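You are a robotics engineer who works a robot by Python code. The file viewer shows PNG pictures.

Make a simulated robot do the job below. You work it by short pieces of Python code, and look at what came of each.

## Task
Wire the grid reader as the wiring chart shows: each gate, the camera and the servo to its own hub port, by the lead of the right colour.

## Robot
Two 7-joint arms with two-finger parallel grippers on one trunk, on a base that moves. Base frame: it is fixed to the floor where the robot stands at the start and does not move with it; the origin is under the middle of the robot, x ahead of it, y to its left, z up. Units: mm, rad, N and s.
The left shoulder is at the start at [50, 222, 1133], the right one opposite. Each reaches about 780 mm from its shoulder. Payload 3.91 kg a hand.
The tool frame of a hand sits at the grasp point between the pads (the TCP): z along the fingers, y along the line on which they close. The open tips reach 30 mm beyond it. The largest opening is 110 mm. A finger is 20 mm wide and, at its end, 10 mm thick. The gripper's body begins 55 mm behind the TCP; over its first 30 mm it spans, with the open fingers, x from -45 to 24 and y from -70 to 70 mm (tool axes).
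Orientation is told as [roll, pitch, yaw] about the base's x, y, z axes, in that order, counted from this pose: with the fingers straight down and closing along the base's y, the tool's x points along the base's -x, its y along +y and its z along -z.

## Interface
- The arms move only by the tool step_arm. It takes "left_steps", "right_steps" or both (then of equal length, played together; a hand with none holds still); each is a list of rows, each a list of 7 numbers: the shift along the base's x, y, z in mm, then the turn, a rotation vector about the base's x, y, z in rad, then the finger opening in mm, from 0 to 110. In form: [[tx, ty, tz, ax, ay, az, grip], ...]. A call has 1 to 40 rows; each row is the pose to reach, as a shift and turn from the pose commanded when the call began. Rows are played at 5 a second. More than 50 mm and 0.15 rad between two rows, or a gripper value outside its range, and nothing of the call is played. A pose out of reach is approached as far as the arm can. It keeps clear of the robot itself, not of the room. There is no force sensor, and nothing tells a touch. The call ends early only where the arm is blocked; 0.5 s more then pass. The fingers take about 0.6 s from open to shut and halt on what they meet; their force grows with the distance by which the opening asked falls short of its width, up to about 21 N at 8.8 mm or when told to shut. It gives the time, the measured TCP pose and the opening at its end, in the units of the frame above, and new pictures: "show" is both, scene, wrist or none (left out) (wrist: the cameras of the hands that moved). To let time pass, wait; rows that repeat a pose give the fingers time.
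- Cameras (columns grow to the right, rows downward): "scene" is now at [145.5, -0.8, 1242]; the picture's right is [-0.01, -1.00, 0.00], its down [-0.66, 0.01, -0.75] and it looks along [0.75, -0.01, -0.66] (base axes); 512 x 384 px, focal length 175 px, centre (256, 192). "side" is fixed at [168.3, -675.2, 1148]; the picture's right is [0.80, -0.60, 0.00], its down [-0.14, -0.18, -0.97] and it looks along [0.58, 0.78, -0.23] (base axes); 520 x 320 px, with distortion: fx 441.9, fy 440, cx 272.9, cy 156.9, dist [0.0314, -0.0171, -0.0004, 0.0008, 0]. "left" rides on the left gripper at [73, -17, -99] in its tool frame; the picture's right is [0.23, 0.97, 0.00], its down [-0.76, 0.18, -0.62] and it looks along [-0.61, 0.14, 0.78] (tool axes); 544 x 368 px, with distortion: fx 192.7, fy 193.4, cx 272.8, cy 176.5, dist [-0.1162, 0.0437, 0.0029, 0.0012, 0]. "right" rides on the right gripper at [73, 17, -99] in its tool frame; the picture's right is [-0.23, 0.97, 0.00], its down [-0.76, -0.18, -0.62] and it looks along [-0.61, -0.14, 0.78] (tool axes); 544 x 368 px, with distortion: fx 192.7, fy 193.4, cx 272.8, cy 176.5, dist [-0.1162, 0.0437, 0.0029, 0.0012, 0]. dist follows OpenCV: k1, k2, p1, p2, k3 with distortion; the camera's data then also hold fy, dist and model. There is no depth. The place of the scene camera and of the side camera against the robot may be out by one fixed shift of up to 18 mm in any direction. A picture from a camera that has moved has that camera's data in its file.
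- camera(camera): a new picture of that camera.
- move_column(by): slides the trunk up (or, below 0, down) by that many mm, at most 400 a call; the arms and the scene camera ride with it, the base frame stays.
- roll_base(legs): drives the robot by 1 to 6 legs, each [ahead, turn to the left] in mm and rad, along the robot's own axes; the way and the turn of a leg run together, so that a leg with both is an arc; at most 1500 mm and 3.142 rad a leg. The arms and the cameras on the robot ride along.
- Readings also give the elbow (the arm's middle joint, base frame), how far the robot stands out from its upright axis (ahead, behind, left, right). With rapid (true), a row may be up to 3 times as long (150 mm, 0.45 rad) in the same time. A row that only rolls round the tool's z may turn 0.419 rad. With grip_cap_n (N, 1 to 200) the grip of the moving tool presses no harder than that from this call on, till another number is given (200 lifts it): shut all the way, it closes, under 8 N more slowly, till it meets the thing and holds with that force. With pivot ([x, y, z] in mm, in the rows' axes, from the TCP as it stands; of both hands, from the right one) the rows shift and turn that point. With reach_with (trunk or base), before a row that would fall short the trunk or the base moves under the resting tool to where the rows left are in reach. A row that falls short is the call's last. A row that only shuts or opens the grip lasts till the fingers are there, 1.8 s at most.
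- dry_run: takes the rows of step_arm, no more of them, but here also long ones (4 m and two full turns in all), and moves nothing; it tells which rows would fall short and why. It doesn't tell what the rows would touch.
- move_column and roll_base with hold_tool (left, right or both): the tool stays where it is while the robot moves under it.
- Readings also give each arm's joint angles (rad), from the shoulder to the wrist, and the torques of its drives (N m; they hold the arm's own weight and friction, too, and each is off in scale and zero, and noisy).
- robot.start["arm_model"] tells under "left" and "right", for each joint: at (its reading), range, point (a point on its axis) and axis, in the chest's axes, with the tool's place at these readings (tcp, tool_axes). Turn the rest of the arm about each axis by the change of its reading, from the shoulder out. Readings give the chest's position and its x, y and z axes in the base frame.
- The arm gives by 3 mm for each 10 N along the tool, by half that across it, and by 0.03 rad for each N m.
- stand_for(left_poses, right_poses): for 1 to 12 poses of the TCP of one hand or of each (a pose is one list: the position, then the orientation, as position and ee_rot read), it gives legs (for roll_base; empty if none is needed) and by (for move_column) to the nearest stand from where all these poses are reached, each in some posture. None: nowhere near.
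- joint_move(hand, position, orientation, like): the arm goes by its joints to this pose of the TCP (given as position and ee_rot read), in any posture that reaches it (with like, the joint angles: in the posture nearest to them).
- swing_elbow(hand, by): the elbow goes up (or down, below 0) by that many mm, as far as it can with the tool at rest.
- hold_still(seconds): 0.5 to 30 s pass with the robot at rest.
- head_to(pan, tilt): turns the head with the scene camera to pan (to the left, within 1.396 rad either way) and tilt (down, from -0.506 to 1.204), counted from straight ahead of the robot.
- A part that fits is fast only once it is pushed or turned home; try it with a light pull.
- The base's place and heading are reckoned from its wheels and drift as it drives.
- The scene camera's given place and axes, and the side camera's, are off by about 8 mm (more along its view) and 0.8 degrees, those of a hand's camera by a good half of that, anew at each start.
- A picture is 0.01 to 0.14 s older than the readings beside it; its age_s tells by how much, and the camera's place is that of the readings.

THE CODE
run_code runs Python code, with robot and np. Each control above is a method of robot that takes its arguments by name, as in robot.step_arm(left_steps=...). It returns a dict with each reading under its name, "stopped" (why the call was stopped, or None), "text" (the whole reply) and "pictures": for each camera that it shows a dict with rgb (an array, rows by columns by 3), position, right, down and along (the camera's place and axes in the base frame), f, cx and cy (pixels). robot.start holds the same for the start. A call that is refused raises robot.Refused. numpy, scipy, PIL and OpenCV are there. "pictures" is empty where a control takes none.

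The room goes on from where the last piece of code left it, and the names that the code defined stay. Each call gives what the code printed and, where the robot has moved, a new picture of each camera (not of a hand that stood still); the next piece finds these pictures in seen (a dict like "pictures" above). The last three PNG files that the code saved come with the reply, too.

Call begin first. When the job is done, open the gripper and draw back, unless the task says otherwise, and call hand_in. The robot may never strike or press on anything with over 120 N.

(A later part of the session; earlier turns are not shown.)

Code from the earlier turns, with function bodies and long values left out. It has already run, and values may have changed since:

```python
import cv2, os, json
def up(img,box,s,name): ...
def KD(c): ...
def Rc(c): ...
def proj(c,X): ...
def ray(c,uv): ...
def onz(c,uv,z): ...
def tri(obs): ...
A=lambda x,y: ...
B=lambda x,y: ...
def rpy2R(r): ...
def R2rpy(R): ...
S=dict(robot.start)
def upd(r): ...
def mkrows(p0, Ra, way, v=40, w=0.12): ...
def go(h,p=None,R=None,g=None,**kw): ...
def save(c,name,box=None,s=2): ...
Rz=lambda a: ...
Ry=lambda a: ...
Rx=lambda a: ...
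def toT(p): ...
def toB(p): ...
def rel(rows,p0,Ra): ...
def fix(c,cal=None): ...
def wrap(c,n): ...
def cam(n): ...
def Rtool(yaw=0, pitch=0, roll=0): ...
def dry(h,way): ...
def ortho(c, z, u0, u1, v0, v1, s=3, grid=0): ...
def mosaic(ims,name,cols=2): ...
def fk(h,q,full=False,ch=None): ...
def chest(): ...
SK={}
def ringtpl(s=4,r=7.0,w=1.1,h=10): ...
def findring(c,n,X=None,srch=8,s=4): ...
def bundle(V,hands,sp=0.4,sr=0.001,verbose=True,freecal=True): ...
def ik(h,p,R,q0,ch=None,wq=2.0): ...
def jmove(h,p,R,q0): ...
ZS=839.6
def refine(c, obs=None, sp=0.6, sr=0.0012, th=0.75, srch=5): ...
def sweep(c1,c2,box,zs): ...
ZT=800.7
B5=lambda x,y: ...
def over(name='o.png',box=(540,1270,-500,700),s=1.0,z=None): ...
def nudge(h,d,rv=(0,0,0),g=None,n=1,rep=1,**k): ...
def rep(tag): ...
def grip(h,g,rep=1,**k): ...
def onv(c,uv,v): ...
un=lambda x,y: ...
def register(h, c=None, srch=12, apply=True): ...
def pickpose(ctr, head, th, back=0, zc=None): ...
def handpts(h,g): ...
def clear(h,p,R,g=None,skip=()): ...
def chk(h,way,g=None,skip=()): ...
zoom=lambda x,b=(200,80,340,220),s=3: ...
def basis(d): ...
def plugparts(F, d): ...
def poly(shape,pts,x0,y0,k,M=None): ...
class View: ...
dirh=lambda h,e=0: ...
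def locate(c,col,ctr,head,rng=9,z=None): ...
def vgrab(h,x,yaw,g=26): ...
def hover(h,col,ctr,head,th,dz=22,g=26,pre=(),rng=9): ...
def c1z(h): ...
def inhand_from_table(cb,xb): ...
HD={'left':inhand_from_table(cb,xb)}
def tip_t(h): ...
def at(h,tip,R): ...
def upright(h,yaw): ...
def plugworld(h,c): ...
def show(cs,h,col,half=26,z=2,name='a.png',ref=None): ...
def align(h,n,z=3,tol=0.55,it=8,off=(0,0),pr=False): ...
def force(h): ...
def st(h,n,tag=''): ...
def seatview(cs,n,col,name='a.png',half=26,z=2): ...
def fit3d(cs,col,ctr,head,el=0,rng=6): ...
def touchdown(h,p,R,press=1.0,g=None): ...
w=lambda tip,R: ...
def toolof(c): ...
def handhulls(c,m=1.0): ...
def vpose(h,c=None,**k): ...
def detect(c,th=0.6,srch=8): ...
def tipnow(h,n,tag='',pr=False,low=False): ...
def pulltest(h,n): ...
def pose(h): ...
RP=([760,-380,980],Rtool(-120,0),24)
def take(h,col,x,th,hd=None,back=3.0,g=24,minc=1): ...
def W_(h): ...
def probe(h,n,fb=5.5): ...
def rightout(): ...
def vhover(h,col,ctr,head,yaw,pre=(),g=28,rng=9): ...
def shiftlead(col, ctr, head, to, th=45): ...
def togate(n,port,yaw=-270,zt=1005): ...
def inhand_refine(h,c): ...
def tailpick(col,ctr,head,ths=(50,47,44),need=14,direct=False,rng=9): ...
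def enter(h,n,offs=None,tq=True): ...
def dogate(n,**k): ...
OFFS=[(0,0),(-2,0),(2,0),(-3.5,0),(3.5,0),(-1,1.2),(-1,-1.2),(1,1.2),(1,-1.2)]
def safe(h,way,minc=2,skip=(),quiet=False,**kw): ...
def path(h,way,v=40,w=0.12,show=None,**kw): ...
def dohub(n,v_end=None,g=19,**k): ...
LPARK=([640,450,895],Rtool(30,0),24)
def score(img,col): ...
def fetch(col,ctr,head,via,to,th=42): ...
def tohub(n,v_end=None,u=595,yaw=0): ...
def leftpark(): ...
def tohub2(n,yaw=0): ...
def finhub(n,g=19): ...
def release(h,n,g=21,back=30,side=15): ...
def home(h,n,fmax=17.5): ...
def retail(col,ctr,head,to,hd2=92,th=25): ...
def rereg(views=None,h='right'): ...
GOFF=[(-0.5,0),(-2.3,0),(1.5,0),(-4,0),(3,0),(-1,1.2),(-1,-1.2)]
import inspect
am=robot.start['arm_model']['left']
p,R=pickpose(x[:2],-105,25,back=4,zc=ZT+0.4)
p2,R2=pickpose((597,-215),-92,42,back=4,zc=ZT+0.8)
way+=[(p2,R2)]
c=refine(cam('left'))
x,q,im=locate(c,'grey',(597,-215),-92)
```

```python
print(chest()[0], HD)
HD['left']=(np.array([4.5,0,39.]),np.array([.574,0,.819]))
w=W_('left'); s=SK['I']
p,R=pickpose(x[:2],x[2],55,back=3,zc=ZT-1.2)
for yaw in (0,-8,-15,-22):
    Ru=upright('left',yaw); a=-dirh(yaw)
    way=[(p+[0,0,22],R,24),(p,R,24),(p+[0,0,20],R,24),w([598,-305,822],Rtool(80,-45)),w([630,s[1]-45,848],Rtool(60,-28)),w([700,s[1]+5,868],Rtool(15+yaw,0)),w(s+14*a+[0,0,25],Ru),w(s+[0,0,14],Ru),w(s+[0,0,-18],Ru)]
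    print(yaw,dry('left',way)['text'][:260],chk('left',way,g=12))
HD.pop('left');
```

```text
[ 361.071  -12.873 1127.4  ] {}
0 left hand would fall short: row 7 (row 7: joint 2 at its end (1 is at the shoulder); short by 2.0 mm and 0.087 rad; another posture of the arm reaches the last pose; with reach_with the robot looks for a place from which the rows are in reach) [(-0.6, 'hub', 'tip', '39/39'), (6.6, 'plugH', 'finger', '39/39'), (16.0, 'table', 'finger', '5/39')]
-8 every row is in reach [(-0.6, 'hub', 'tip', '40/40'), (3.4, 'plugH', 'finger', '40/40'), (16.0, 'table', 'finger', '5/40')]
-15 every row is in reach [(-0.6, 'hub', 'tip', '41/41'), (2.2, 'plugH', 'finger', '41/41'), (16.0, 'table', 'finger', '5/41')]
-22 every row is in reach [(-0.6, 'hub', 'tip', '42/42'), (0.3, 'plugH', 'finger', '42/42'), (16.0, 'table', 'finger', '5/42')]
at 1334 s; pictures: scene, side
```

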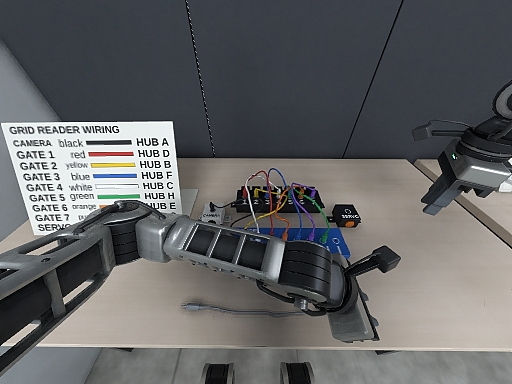

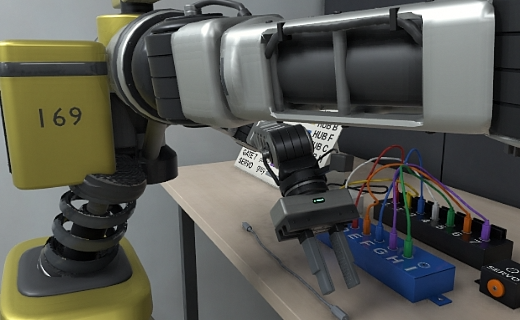

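```python
cl=take('left','grey',x,55)
print(HD['left'],S['left_joint angles'])
```

```text
left [ 0.91  0.19 -1.66  1.97 -2.52  0.7   0.32] elbow [642. 249. 943.] (30.0, 'table', 'finger', '4/4')
again [ 596.084 -214.338  -90.86 ] 0.91 1
C1 z 799.7 [ 594.868 -216.545  -91.004] 0.89
gap 11.1
raw in hand [ 4.705  0.162 39.571] [0.568 0.008 0.823]
in hand refine [-2.275 -0.12 ] 0.99
front face ahead of finger corner 3.2
(array([ 4.493,  0.464, 37.681]), array([0.568, 0.   , 0.823])) [0.913, 0.194, -1.662, 1.976, -2.515, 0.703, 0.325]
at 1339 s; pictures: scene, left, side, a.png
```

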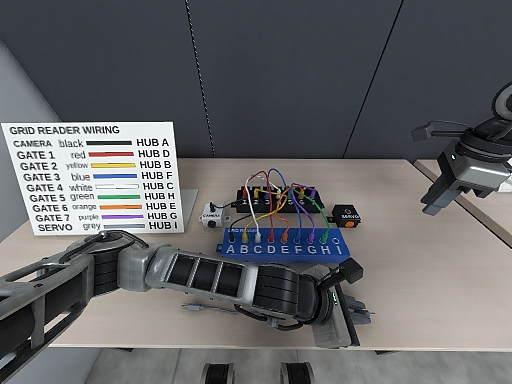

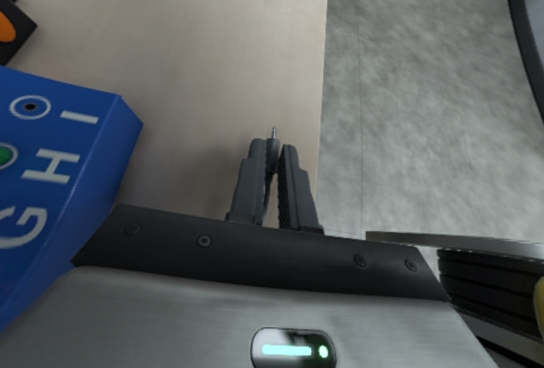

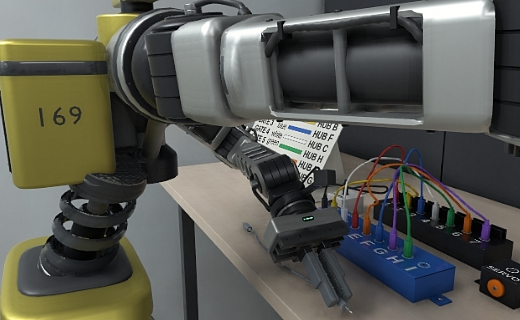

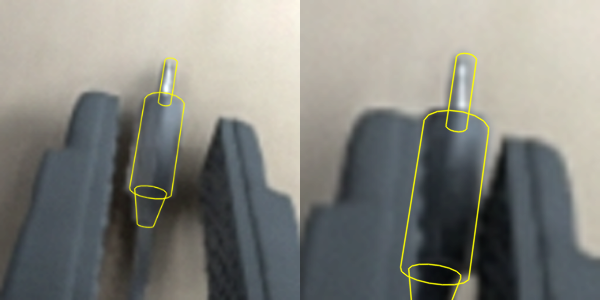

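```python
nudge('left',[0,0,-19],n=4); grip('left',16); grip('left',24); HD.pop('left'); nudge('left',[0,0,18],n=3)
c=refine(cam('left')); x,q,im=locate(c,'grey',x[:2],x[2]); print(x,q)
cl=take('left','grey',x,55,back=5)
print(HD['left'],S['left_joint angles'])
```

```text
[ 595.61  -214.296  -91.229] 0.92
left [ 0.9   0.21 -1.66  1.97 -2.5   0.68  0.29] elbow [641. 253. 943.] (30.0, 'table', 'finger', '2/2')
again [ 595.863 -214.396  -91.006] 0.92 0
C1 z 799.7 [ 595.735 -215.635  -90.402] 0.89
gap 11.2
raw in hand [ 5.929 -0.07  41.335] [ 0.569 -0.011  0.822]
in hand refine [-2.107  0.067] 0.99
front face ahead of finger corner 5.5
(array([ 5.811,  0.52 , 39.584]), array([0.569, 0.   , 0.822])) [0.923, 0.204, -1.662, 1.984, -2.492, 0.691, 0.309]
at 1347 s; pictures: scene, side, a.png
```

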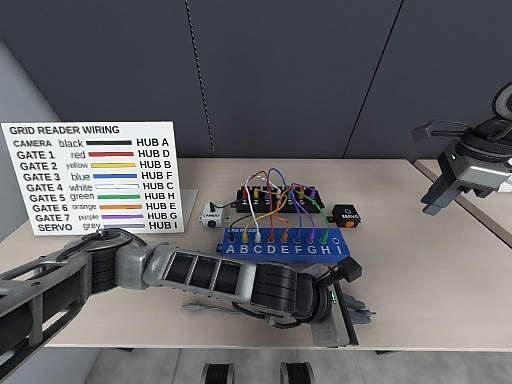

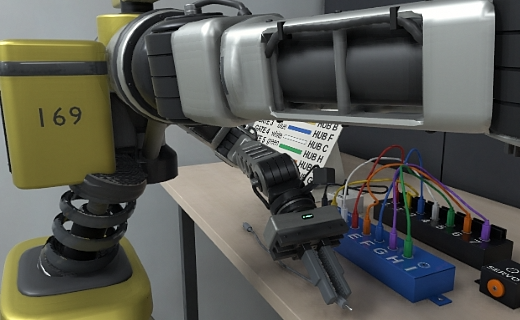

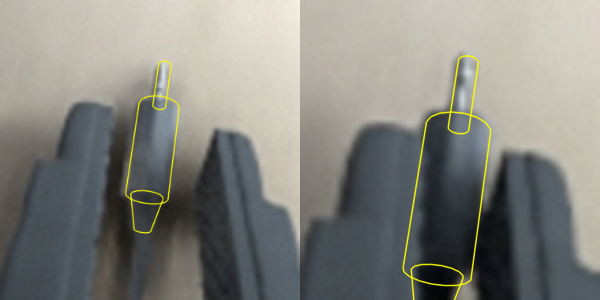

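```python
w=W_('left'); s=SK['I']
def wayI(yaw):
    Ru=upright('left',yaw); a=-dirh(yaw)
    return [w([598,-325,822],Rtool(80,-47)),w([630,s[1]-55,848],Rtool(60,-28)),w([700,s[1]-5,868],Rtool(15+yaw,0)),w(s+14*a+[0,-3,25],Ru),w(s+[0,0,14],Ru)],Ru
for yaw in (-3,-5,-7,-9):
    way,Ru=wayI(yaw); full=way+[w(s+[0,0,-18],Ru)]
    print(yaw,dry('left',full)['text'][:160],chk('left',way+[w(s+[0,0,-13],Ru)],g=12))
```

```text
-3 every row is in reach [(5.7, 'hub', 'tip', '33/33'), (7.7, 'plugH', 'finger', '33/33'), (37.1, 'table', 'finger', '1/33')]
-5 every row is in reach [(5.7, 'hub', 'tip', '33/33'), (7.3, 'plugH', 'finger', '33/33'), (37.1, 'table', 'finger', '1/33')]
-7 every row is in reach [(5.7, 'hub', 'tip', '34/34'), (6.9, 'plugH', 'finger', '34/34'), (36.6, 'plugG', 'finger', '34/34')]
-9 every row is in reach [(5.7, 'hub', 'tip', '34/34'), (6.1, 'plugH', 'finger', '34/34'), (36.1, 'plugG', 'finger', '34/34')]
at 1347 s; pictures: scene, side
```

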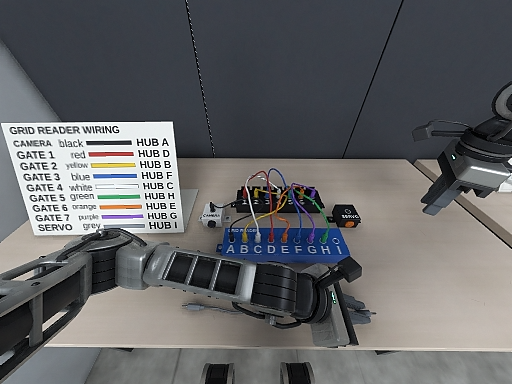

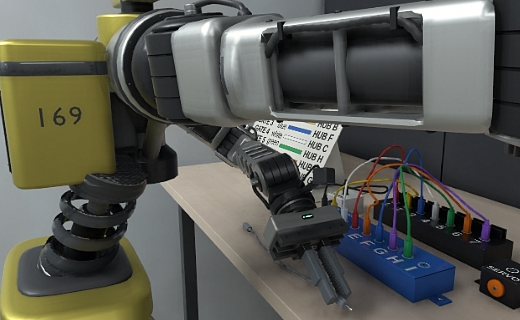

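```python
way,Ru=wayI(-8)
safe('left',way[:1],v=22); safe('left',way[1:],v=18,w=0.1)
c=refine(cam('left')); print(c.get('obs'),c['n'],c.get('rms')); print(tipnow('left','I')[0])
```

```text
left [ 1.12 -0.17 -1.71  1.57 -2.05  0.7   0.05] elbow [ 671.  142. 1000.] (22.5, 'hub', 'body', '7/7')
left [ 1.69 -0.4  -1.87  1.48 -2.03  1.36 -1.28] elbow [ 675.   77. 1150.] (16.6, 'plugH', 'tip', '25/25')
{'I': array([277.496, 109.468])} 1 0.017843535929827205
[ 1.489  0.141 13.874]
at 1354 s; pictures: scene, left, side
```

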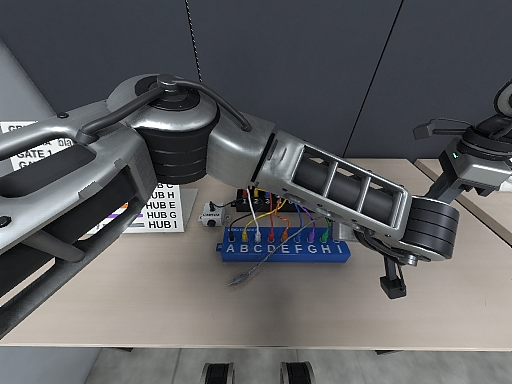

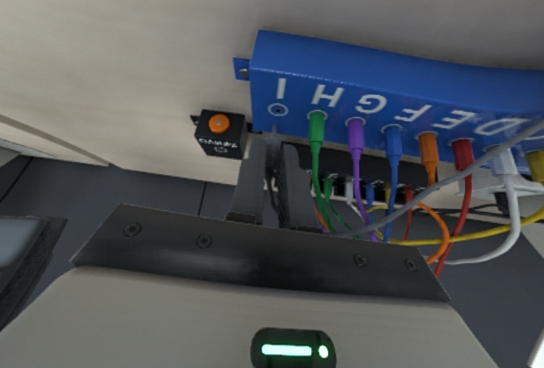

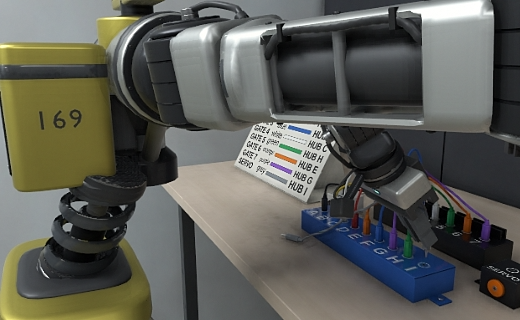

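```python
print(S['left_joint angles'])
upd(robot.swing_elbow(hand='left',by=-40)); print(S['left_joint angles'],S.get('left_elbow'))
print(tipnow('left','I')[0], chest()[0])
p,R=pose('left'); print(dry('left',[(p+[0,0,-32],R)])['text'][:200]); print(dry('left',[(p+[0,-6,-32],R)])['text'][:200])
```

```text
[1.693, -0.403, -1.873, 1.475, -2.032, 1.36, -1.285]
[1.557, -0.368, -1.763, 1.477, -2.166, 1.487, -1.36] [686.6, -24.5, 1116.1]
[ 1.654  0.023 13.944] [ 360.792  -13.022 1121.   ]
every row is in reach
every row is in reach
at 1355 s; pictures: scene, side
```

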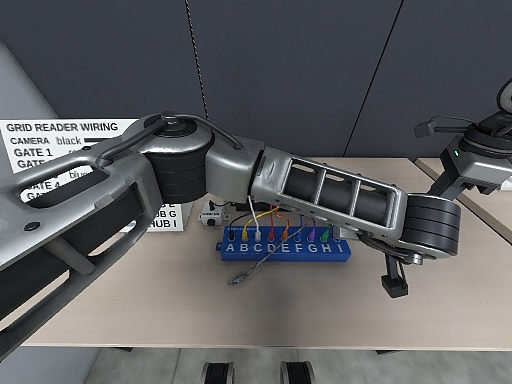

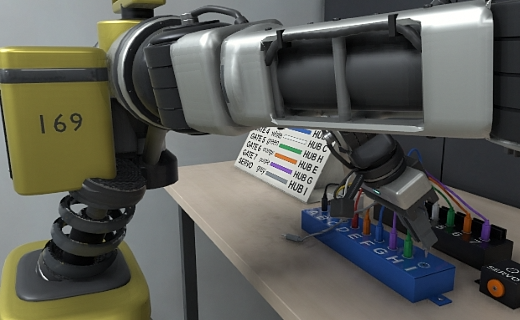

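```python
ok=enter('left','I',offs=OFFS)
print(S['left_joint angles'])
if ok: ok=home('left','I')
print('ok',ok,S['left_joint angles'])
```

```text
try (0, 0) [1.1 0.4 3.8] n 1
probe [([-0.1, -0.9, -1.8], 2.3), ([-0.2, 0.2, -2.6], 3.3), ([-0.5, -0.8, -4.0], 4.3)]
[1.529, -0.377, -1.806, 1.468, -2.19, 1.463, -1.335]
push [(-5.3, 5), (-7.0, 8), (-8.9, 12), (-11.4, 10), (-13.3, 12), (-12.2, 18)] xy [-0.6 -0.3] [-1.1  3.1 17.8]
pull [(-12.4, 7), (-11.8, -1), (-11.3, -3)]
reseat [ -0.3   0.4 -11.7] [-1.9  3.7 11.4]
ok True [1.518, -0.382, -1.826, 1.457, -2.197, 1.449, -1.326]
at 1370 s; pictures: scene, left, side, b.png
```

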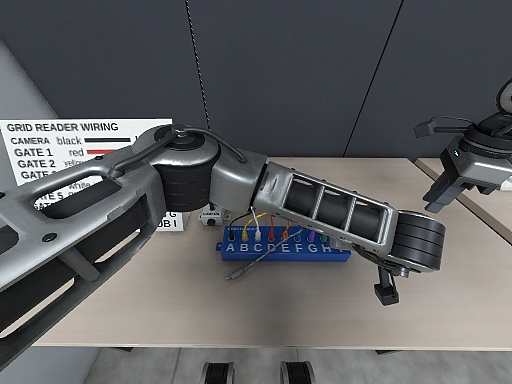

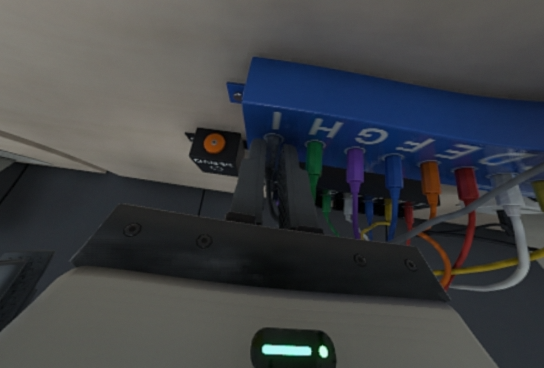

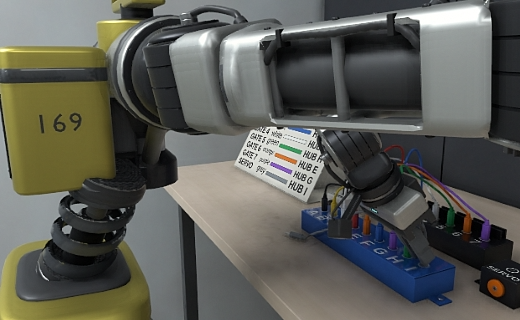

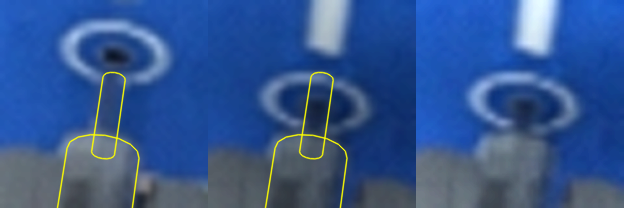

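```python
p,R=pose('left'); z=R[:,2]; a=-z*[1,1,0]; a/=np.linalg.norm(a)
t=dry('left',[(p-z*30+a*15,R,19)])['text']; print(t[:200])
if t.startswith('every'):
    release('left','I',g=19)
    p,R=pose('left')
    safe('left',[([668,p[1]+12,912],Rtool(0,12),24),([655,-100,920],Rtool(10,5),24),([650,250,910],Rtool(15,0),24),LPARK],v=35)
    over('a.png',(540,900,-330,380),1.0)
```

```text
every row is in reach
left [ 1.31  1.8  -1.48  2.06 -1.6   1.4  -2.37] elbow [ 361.  501. 1132.] (26.4, 'plugH', 'tip', '1/50')
at 1378 s; pictures: scene, left, side, c.png, a.png
```

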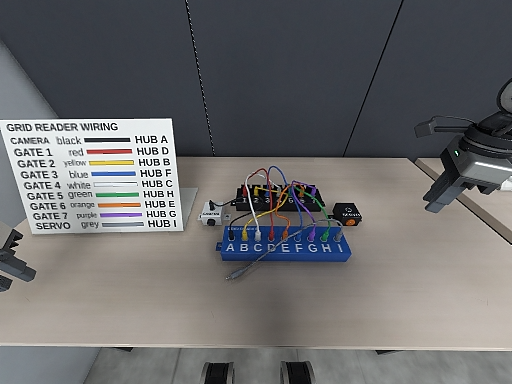

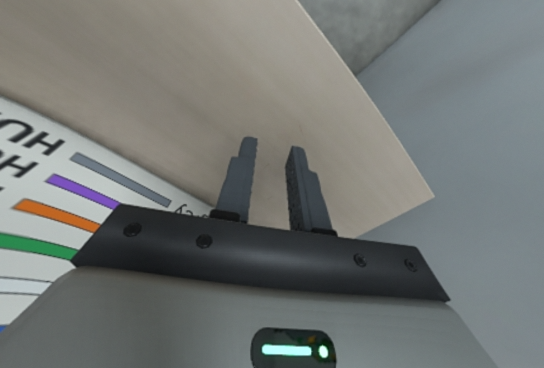

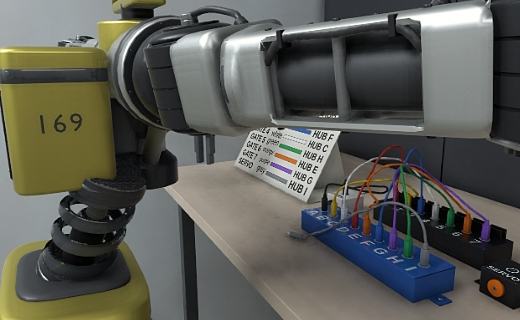

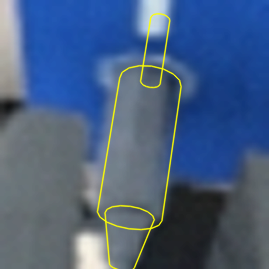

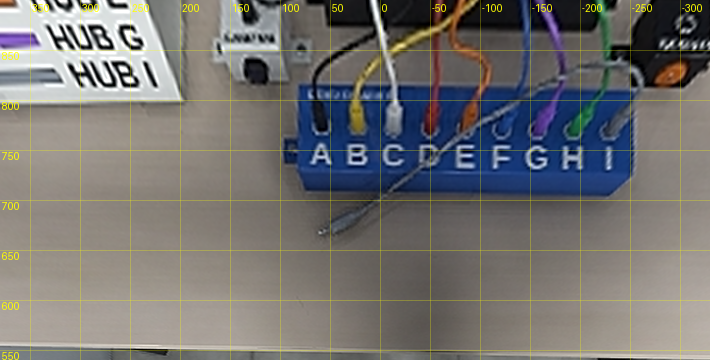

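```python
upd(robot.move_column(by=float(1135-chest()[0][2])))
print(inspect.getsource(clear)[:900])
ctr=(677,36)
for hd in (120,105,90,80,70):
    for th in (0,10,25,35):
        p,R=pickpose(ctr,hd,th,back=6 if th>5 else -8); print(hd,th,clear('right',p,R,28)[:2])
```

```text
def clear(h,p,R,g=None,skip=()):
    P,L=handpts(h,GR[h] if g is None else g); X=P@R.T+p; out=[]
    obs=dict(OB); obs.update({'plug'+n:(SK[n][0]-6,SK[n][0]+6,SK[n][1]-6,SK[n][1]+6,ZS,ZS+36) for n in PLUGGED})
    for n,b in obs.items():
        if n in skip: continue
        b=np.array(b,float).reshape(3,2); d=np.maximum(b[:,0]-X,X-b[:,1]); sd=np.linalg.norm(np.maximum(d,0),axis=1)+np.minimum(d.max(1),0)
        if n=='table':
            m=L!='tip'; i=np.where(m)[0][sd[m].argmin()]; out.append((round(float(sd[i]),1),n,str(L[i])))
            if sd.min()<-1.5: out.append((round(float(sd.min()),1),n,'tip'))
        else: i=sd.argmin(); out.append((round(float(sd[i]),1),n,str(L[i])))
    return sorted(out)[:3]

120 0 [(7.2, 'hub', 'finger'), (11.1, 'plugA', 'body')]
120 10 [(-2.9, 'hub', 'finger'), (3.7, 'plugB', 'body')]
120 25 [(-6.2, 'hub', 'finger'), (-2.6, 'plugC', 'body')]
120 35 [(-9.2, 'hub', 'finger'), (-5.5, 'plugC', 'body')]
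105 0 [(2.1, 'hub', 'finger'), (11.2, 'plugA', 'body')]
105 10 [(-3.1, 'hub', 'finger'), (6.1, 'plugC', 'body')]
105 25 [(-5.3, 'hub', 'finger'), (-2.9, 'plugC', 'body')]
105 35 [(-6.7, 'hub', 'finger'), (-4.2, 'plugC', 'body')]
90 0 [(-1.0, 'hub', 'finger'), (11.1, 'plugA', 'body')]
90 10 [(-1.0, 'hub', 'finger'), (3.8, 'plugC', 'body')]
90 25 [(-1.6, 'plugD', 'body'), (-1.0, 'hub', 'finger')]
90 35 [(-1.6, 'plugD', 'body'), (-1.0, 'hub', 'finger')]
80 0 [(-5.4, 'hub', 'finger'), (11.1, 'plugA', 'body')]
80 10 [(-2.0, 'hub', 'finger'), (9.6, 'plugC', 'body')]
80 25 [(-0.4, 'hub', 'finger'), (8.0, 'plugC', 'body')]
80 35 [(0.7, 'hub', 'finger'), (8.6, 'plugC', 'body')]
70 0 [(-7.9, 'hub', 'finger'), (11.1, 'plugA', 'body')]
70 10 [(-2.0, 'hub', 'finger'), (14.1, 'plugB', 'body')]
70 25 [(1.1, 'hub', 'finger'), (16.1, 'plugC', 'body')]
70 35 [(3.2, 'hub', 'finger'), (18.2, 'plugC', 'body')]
at 1379 s; pictures: scene, right, left, side
```

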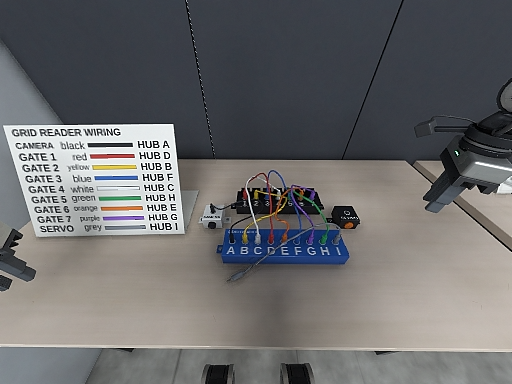

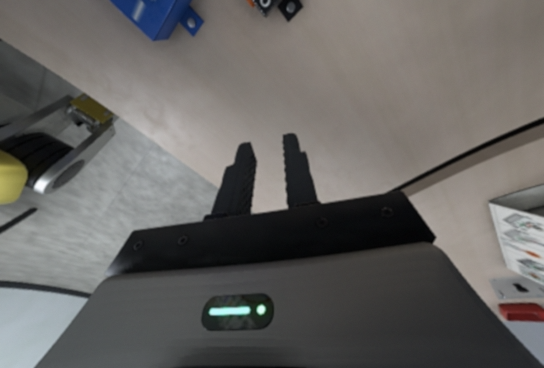

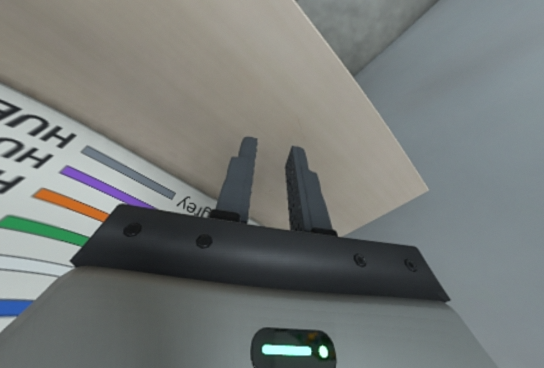

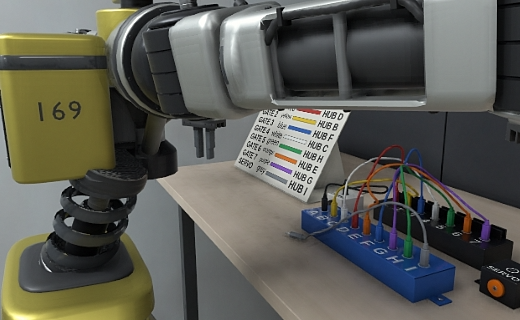

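```python
for hd in (-70,-60,-50,-40):
    for th in (35,45,55):
        p,R=pickpose(ctr,hd,th,back=5); print(hd,th,clear('left',p,R,22)[:2],dry('left',[([630,240,905],Rtool(60,-20),24),(p+[0,0,45],R,24),(p,R,24)])['text'][:70])
```

```text
-70 35 [(5.7, 'hub', 'finger'), (25.6, 'table', 'finger')] every row is in reach
-70 45 [(7.1, 'hub', 'tip'), (22.2, 'table', 'finger')] every row is in reach
-70 55 [(8.1, 'hub', 'tip'), (18.2, 'table', 'finger')] every row is in reach
-60 35 [(6.1, 'hub', 'tip'), (25.6, 'table', 'finger')] every row is in reach
-60 45 [(7.2, 'hub', 'tip'), (22.2, 'table', 'finger')] every row is in reach
-60 55 [(8.6, 'hub', 'tip'), (18.2, 'table', 'finger')] every row is in reach
-50 35 [(6.6, 'hub', 'tip'), (25.6, 'table', 'finger')] every row is in reach
-50 45 [(8.0, 'hub', 'tip'), (22.2, 'table', 'finger')] left hand would fall short: row 2 (row 2: joint 4 at its end (1 is at 
-50 55 [(9.8, 'hub', 'tip'), (18.2, 'table', 'finger')] left hand would fall short: row 2 (row 2: joint 4 at its end (1 is at 
-40 35 [(7.8, 'hub', 'tip'), (25.6, 'table', 'finger')] left hand would fall short: row 2 (row 2: joint 4 at its end (1 is at 
-40 45 [(9.5, 'hub', 'tip'), (22.2, 'table', 'finger')] left hand would fall short: row 2, 3 (row 2: joint 4 at its end (1 is 
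-40 55 [(11.5, 'hub', 'tip'), (18.2, 'table', 'finger')] left hand would fall short: row 2 (row 2: joint 4 at its end (1 is at
at 1379 s; pictures: scene, side
```

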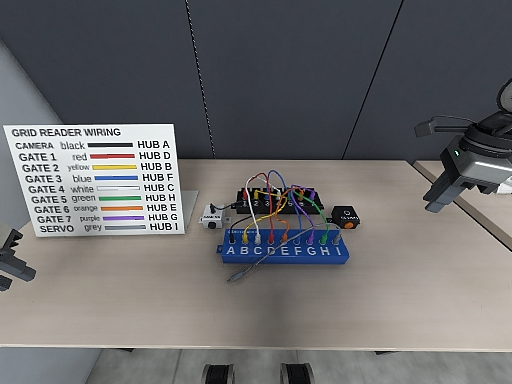

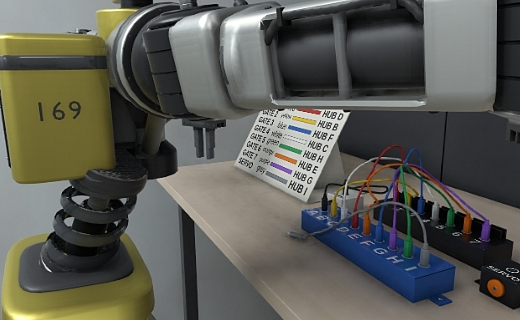

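```python
p,R=pickpose(ctr,-63,45,back=5)
safe('left',[([630,240,905],Rtool(60,-20),24),(p+[-8,5,50],R,24),(p+[-6,4,22],R,24)],v=30)
c=refine(cam('left')); x,q,im=locate(c,'grey',ctr,120); print(x,q,c['n']); mosaic([im],'a.png',1)
```

```text
left [ 0.86  1.04 -1.52  2.43 -2.55  0.74  0.46] elbow [ 540.  454. 1025.] (12.2, 'hub', 'tip', '30/30')
[678.075  36.344 117.635] 0.9 0
at 1383 s; pictures: scene, left, side, a.png
```

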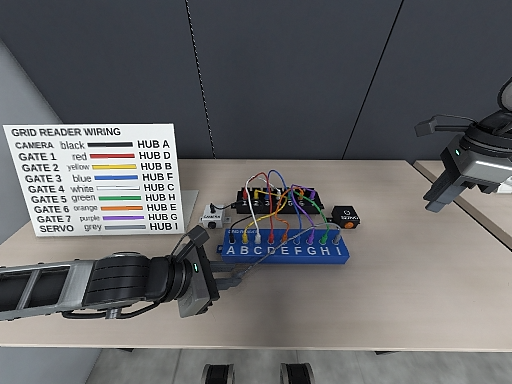

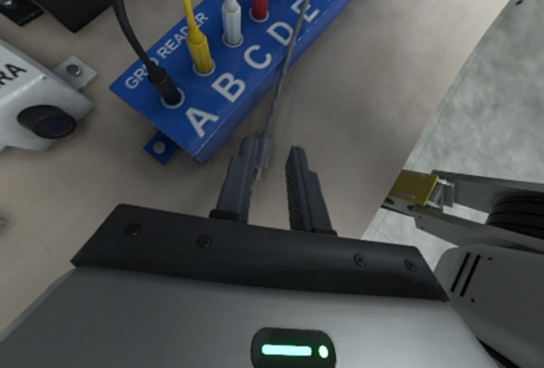

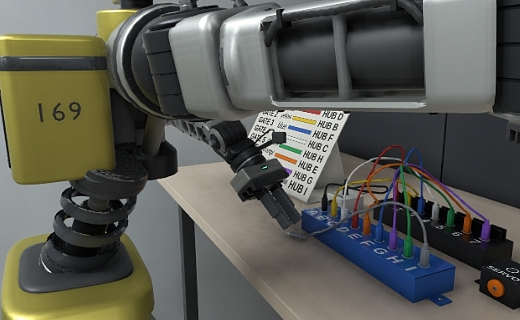

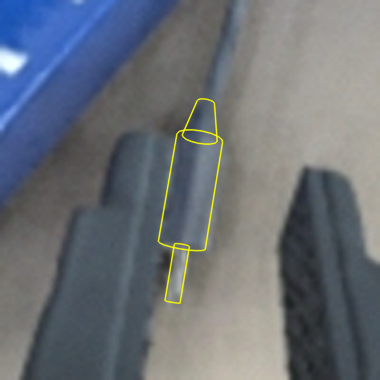

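```python
p,R=pickpose(x[:2],x[2]-180,45,back=3,zc=ZT+0.4)
safe('left',[(p+[0,0,14],R,22),(p,R,22)],v=6); grip('left',0); print('gap',S['left_finger_gap'])
assert S['left_finger_gap']>8
p2,R2=pickpose((590,0),-86,45,back=3,zc=ZT+0.4)
safe('left',[(p+[-4,0,6],R),(p2+[0,0,6],R2),(p2,R2)],v=12); grip('left',14); grip('left',20); grip('left',50); nudge('left',[4,0,32],n=3)
c=refine(cam('left')); x,q,im=locate(c,'grey',(596,2),105,rng=14); print(x,q); mosaic([im],'b.png',1)
p,R=pose('left'); safe('left',[(p+[0,60,40],R,24),([640,250,905],Rtool(40,-5),24),LPARK],v=35)
over('a.png',(540,900,-330,380),1.0)
```

```text
left [ 0.83  0.99 -1.54  2.34 -2.61  0.7   0.47] elbow [ 543.  444. 1019.] (5.2, 'hub', 'tip', '1/2')
gap 11.0
left [ 0.94  0.92 -1.74  2.4  -2.4   0.65  0.11] elbow [ 562.  436. 1014.] (18.9, 'hub', 'tip', '1/8')
[590.197  -0.123  94.545] 0.94
Traceback (most recent call last):
  File "code148", line 7, in <module>
    p,R=pose('left'); safe('left',[(p+[0,60,40],R,24),([640,250,905],Rtool(40,-5),24),LPARK],v=35)
                      ~~~~^^^^^^^^^^^^^^^^^^^^^^^^^^^^^^^^^^^^^^^^^^^^^^^^^^^^^^^^^^^^^^^^^^^^^^^^
  File "code103", line 8, in safe
    raise RuntimeError(f'not moved: {k} {t[:330]}')
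RuntimeError: not moved: [(62.7, 'table', 'finger', '1/31'), (66.9, 'hub', 'body', '1/31'), (93.1, 'plugA', 'body', '1/31')] left hand would fall short: row 1, 2 (row 1: joint 4 at its end (1 is at the shoulder); short by 49.0 mm and 0.0 rad; another posture of the arm reaches the last pose; with reach_with the robot looks for a place from which the rows are in reach)
at 1390 s; pictures: scene, left, side, b.png
```

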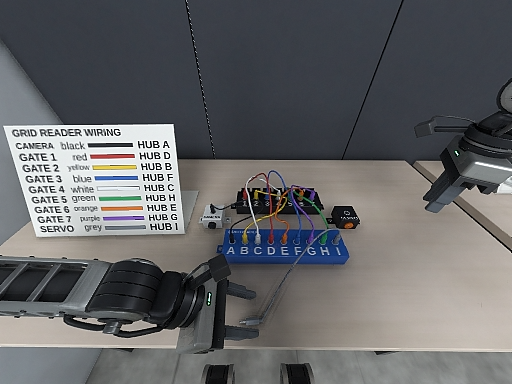

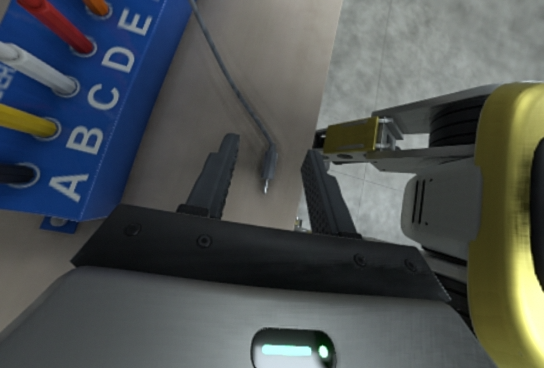

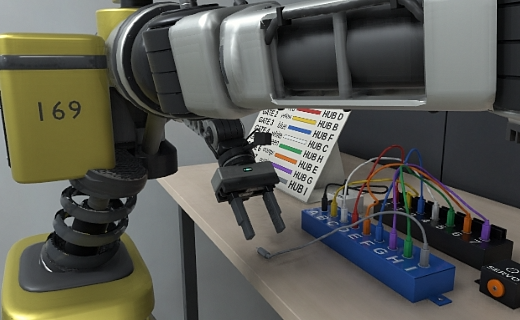

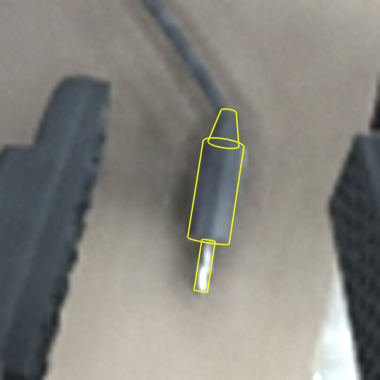

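```python
safe('left',[([615,40,890],Rtool(80,-20),30),([640,250,905],Rtool(40,-5),24),LPARK],v=35)
over('a.png',(540,900,-330,380),1.0)
```

```text
left [ 1.5   1.8  -1.69  2.06 -1.64  1.4  -2.36] elbow [ 363.  503. 1137.] (59.8, 'hub', 'body', '1/35')
at 1394 s; pictures: scene, left, side, a.png
```

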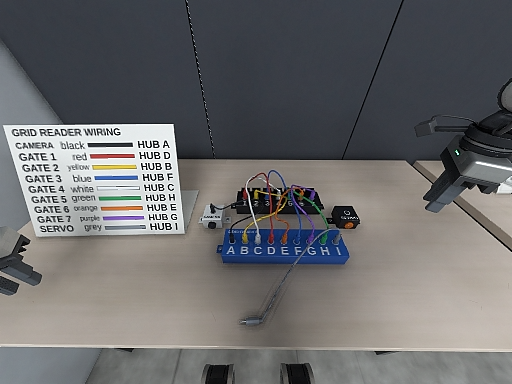

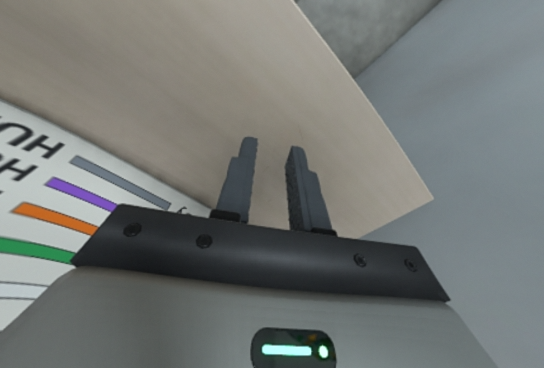

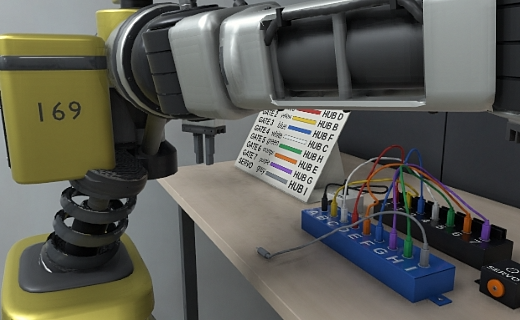

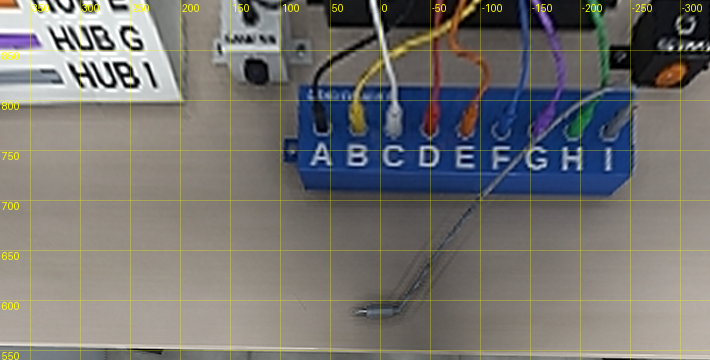

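```python
p,R=pickpose((590,0),92,50)
safe('right',[([655,-220,985],Rtool(-95,-20),40),([620,-60,915],Rtool(-88,-35),36),(p+[0,0,35],R,32)],v=30)
c=refine(cam('right')); x,q,im=locate(c,'grey',(590,0),94.5); print('plug',x,q); mosaic([im],'a.png',1)
p,R=pickpose(x[:2],x[2]-2,50,back=5.5); print(clear('right',p,R,24),dry('right',[(p,R,24)])['text'][:100])
```

```text
right [ 1.13  0.85 -1.8   2.43 -2.26  0.58  0.08] elbow [ 601. -447. 1034.] (50.6, 'hub', 'body', '30/30')
plug [589.08   -0.312  95.223] 0.92
[(20.3, 'table', 'finger'), (42.0, 'hub', 'body'), (78.7, 'plugF', 'body')] every row is in reach
at 1398 s; pictures: scene, right, side, a.png
```

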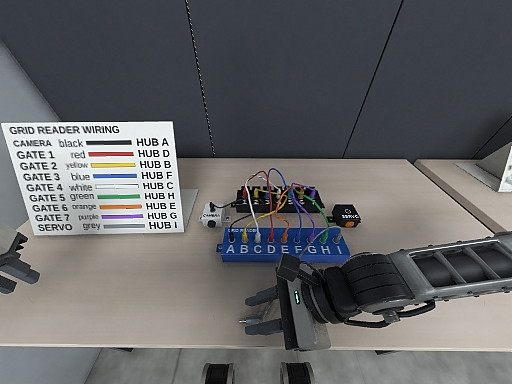

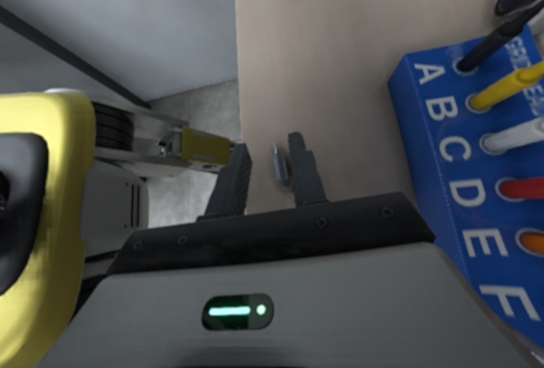

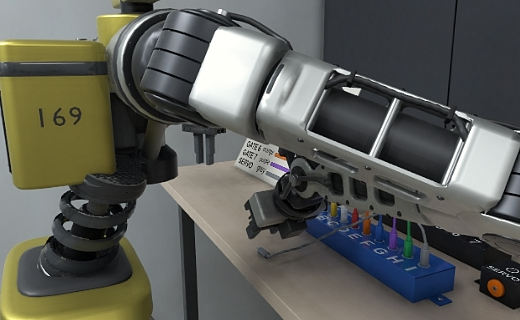

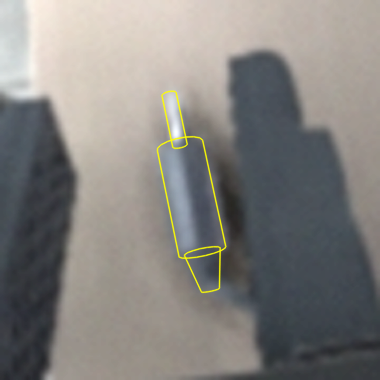

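```python
cl=take('right','grey',x,50,hd=x[2]-1,back=5.0,g=24)
print(HD['right'])
```

```text
right [ 1.12  0.86 -1.86  2.36 -2.2   0.49 -0.04] elbow [ 600. -449. 1031.] (32.1, 'table', 'finger', '3/3')
again [588.561  -0.606  94.748] 0.9 0
C1 z 800.9 [588.659   0.664  94.765] 0.87
gap 11.1
raw in hand [ 6.495 -0.863 40.33 ] [ 0.64  -0.014  0.769]
in hand refine [-1.364 -0.38 ] 0.99
front face ahead of finger corner 4.9
(array([ 5.699, -0.014, 39.999]), array([0.64 , 0.   , 0.769]))
at 1403 s; pictures: scene, right, side, a.png
```

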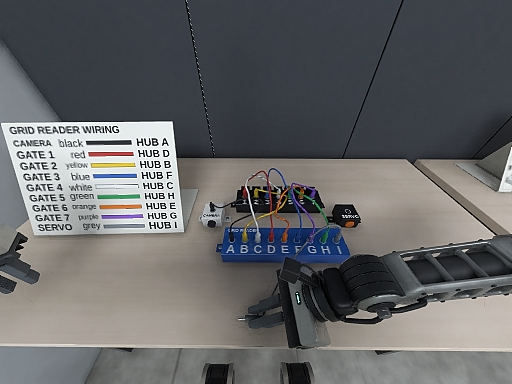

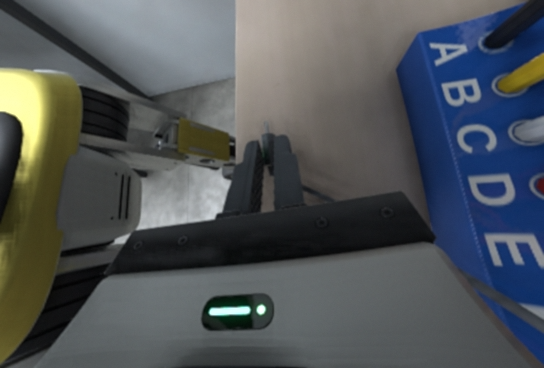

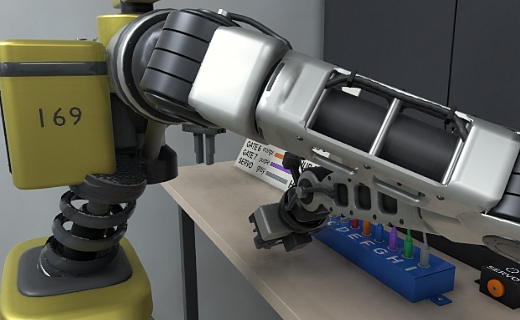

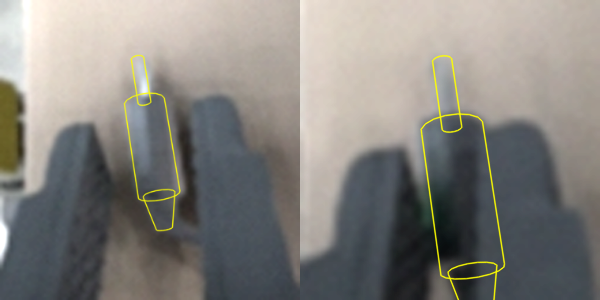

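```python
w=W_('right'); Ru=upright('right',-270); s=SK['servo']; c=cam('right'); F=plugworld('right',c)[0]
y0=np.degrees(R2rpy(toolof(c)[1])[2]); print(F,y0)
safe('right',[w([F[0]+18,F[1]-35,900],Rtool(y0-12,-34)),w([680,-115,995],Rtool(-115,-15)),w([755,-225,1030],Rtool(-180,-3))],v=20,w=0.1)
safe('right',[w([s[0]-35,s[1]-8,1015],Rtool(-235,15)),w([s[0]-3,s[1]-3,965],Rtool(-270,34))],v=20,w=0.1)
CS=[cam('right')]
for dz in (70,40,16):
    safe('right',[w(s+[0,0,dz],Ru)],v=20,w=0.1); CS.append(cam('right'))
for c in CS:
    o=detect(c,0.7,8); print(o, {n:(onz(fix(c),np.array([o[n]]),ZS)[0]-SK[n]).round(1) for n in o})
```

```text
[587.496  12.858 824.373] -86.21263731134047
Traceback (most recent call last):
  File "code152", line 3, in <module>
    safe('right',[w([F[0]+18,F[1]-35,900],Rtool(y0-12,-34)),w([680,-115,995],Rtool(-115,-15)),w([755,-225,1030],Rtool(-180,-3))],v=20,w=0.1)
    ~~~~^^^^^^^^^^^^^^^^^^^^^^^^^^^^^^^^^^^^^^^^^^^^^^^^^^^^^^^^^^^^^^^^^^^^^^^^^^^^^^^^^^^^^^^^^^^^^^^^^^^^^^^^^^^^^^^^^^^^^^^^^^^^^^^^^^^^
  File "code103", line 8, in safe
    raise RuntimeError(f'not moved: {k} {t[:330]}')
RuntimeError: not moved: [(46.9, 'hub', 'body', '1/29'), (49.6, 'table', 'finger', '1/29'), (78.2, 'plugF', 'body', '1/29')] right hand would fall short: row 1, 2, 3 (row 1: joint 4 at its end (1 is at the shoulder); short by 53.0 mm and 0.192 rad; another posture of the arm reaches the last pose; with reach_with the robot looks for a place from which the rows are in reach)
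at 1403 s; pictures: scene, side
```

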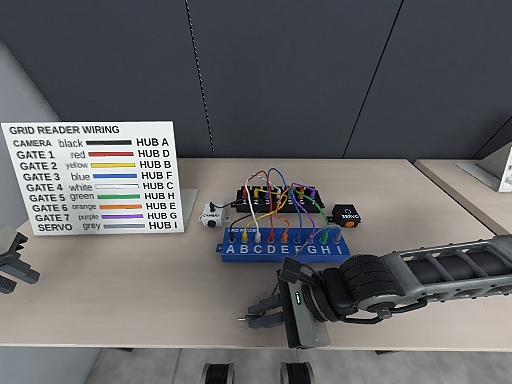

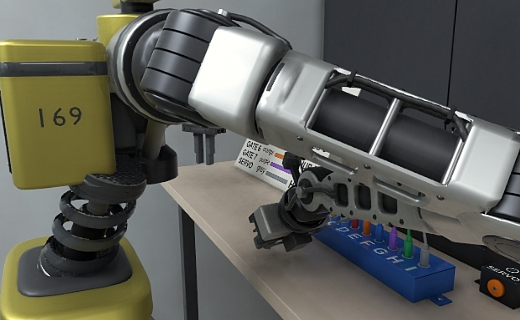

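```python
safe('right',[w([622,8,868],Rtool(-96,-32)),w([672,-35,940],Rtool(-112,-16)),w([722,-120,1008],Rtool(-140,-8)),w([765,-220,1030],Rtool(-180,-3))],v=20,w=0.1)
safe('right',[w([s[0]-35,s[1]-8,1015],Rtool(-235,15)),w([s[0]-3,s[1]-3,965],Rtool(-270,34))],v=20,w=0.1)
CS=[cam('right')]
for dz in (70,40,16):
    safe('right',[w(s+[0,0,dz],Ru)],v=20,w=0.1); CS.append(cam('right'))
for c in CS:
    o=detect(c,0.7,8); print(o, {n:(onz(fix(c),np.array([o[n]]),ZS)[0]-SK[n]).round(1) for n in o})
```

```text
right [ 1.94  0.93 -1.52  1.97 -1.27  1.77  1.08] elbow [ 595. -458. 1197.] (43.8, 'hub', 'body', '1/28')
right [ 1.69  1.08 -1.6   1.44 -0.97  1.45  1.92] elbow [ 569. -491. 1148.] (144.4, 'servo', 'tip', '18/18')
right [ 1.53  1.11 -1.6   1.41 -0.9   1.32  1.76] elbow [ 564. -493. 1122.] (88.1, 'servo', 'tip', '5/5')
right [ 1.47  1.09 -1.61  1.38 -0.9   1.28  1.72] elbow [ 565. -491. 1113.] (58.1, 'servo', 'tip', '2/2')
right [ 1.42  1.08 -1.62  1.37 -0.91  1.24  1.69] elbow [ 571. -486. 1103.] (34.1, 'servo', 'tip', '2/2')
{'servo': array([251.063,  27.769])} {'servo': array([-0.1,  0.4,  0. ])}
{'servo': array([255.748,  58.095])} {'servo': array([-0.7,  0.1,  0. ])}
{'servo': array([259.036,  82.536])} {'servo': array([-0.2, -0. ,  0. ])}
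{'servo': array([262.242, 105.912])} {'servo': array([0.8, 0.7, 0. ])}
at 1415 s; pictures: scene, right, side
```

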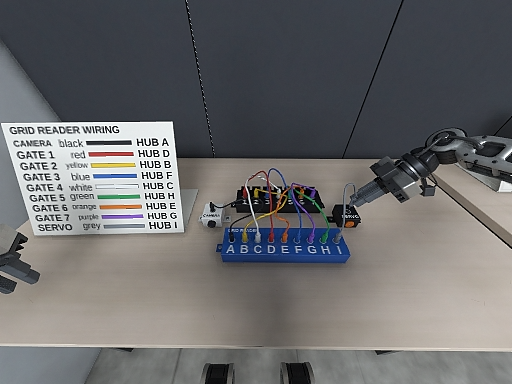

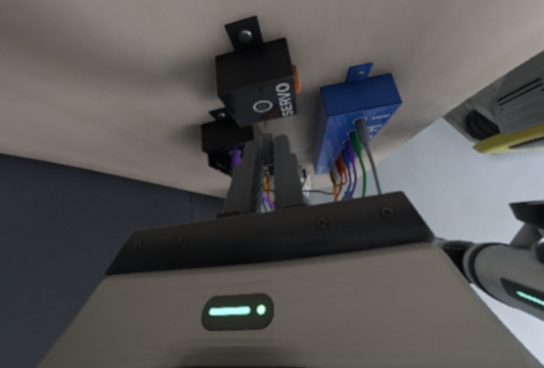

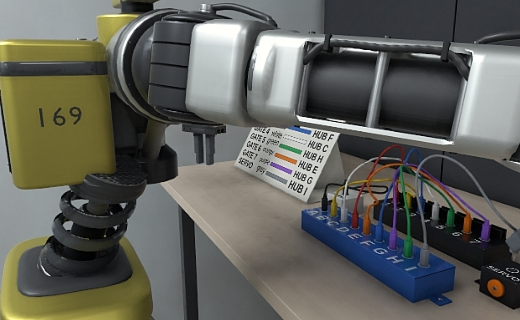

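```python
ok=enter('right','servo',offs=GOFF)
if ok: ok=home('right','servo')
print('ok',ok)
```

```text
try (-0.5, 0) [-0.1  0.2  4.4] n 1
probe [([-1.0, 0.6, -0.9], -0.4), ([-0.5, 1.0, -2.6], 2.1), ([-1.8, 0.6, -4.2], 3.1)]
push [(-4.7, 4), (-6.1, 4), (-8.4, 8), (-8.6, 12), (-11.0, 10), (-12.3, 13), (-12.1, 17), (-13.0, 22)] xy [0.  0.5] [-4.2 -2.6 21.8]
pull [(-14.4, 12), (-11.9, 3), (-13.3, -1), (-13.3, -3)]
reseat [  0.    0.4 -13.6] [ 1.4 -0.9  9. ]
ok True
at 1428 s; pictures: scene, right, side, b.png
```

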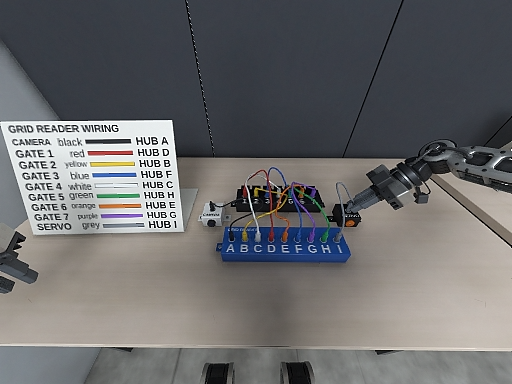

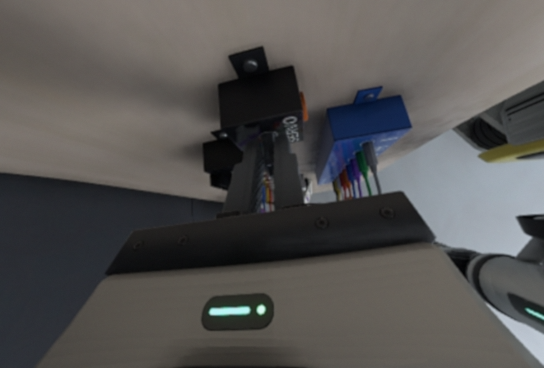

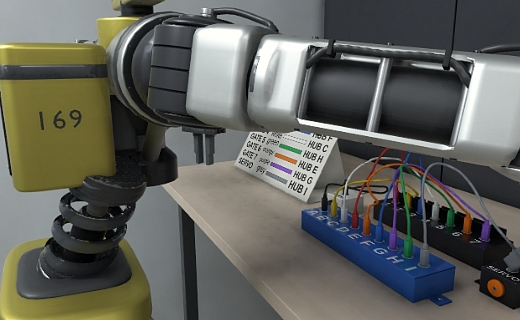

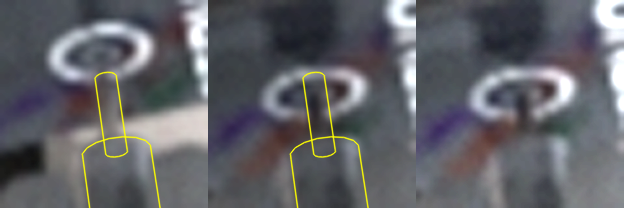

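```python
release('right','servo')
p,R=pose('right'); safe('right',[(p+[0,-45,30],R,24),([830,-440,985],Rtool(-215,10),24)],v=25); safe('right',[([750,-430,980],RP[1],24)],v=35)
c=cam('scene'); im=cv2.resize(c['rgb'][150:280,185:385],None,fx=5,fy=5,interpolation=cv2.INTER_CUBIC); from PIL import Image; Image.fromarray(im).save('a.png')
```

```text
right [ 1.74  1.08 -1.67  1.25 -1.39  1.75  0.8 ] elbow [ 572. -489. 1154.] (35.7, 'plugservo', 'tip', '1/15')
right [ 1.69  1.42 -1.57  1.82 -1.53  1.68 -0.64] elbow [ 477. -525. 1136.] (149.7, 'plugservo', 'tip', '1/17')
at 1436 s; pictures: scene, right, side, c.png, a.png
```

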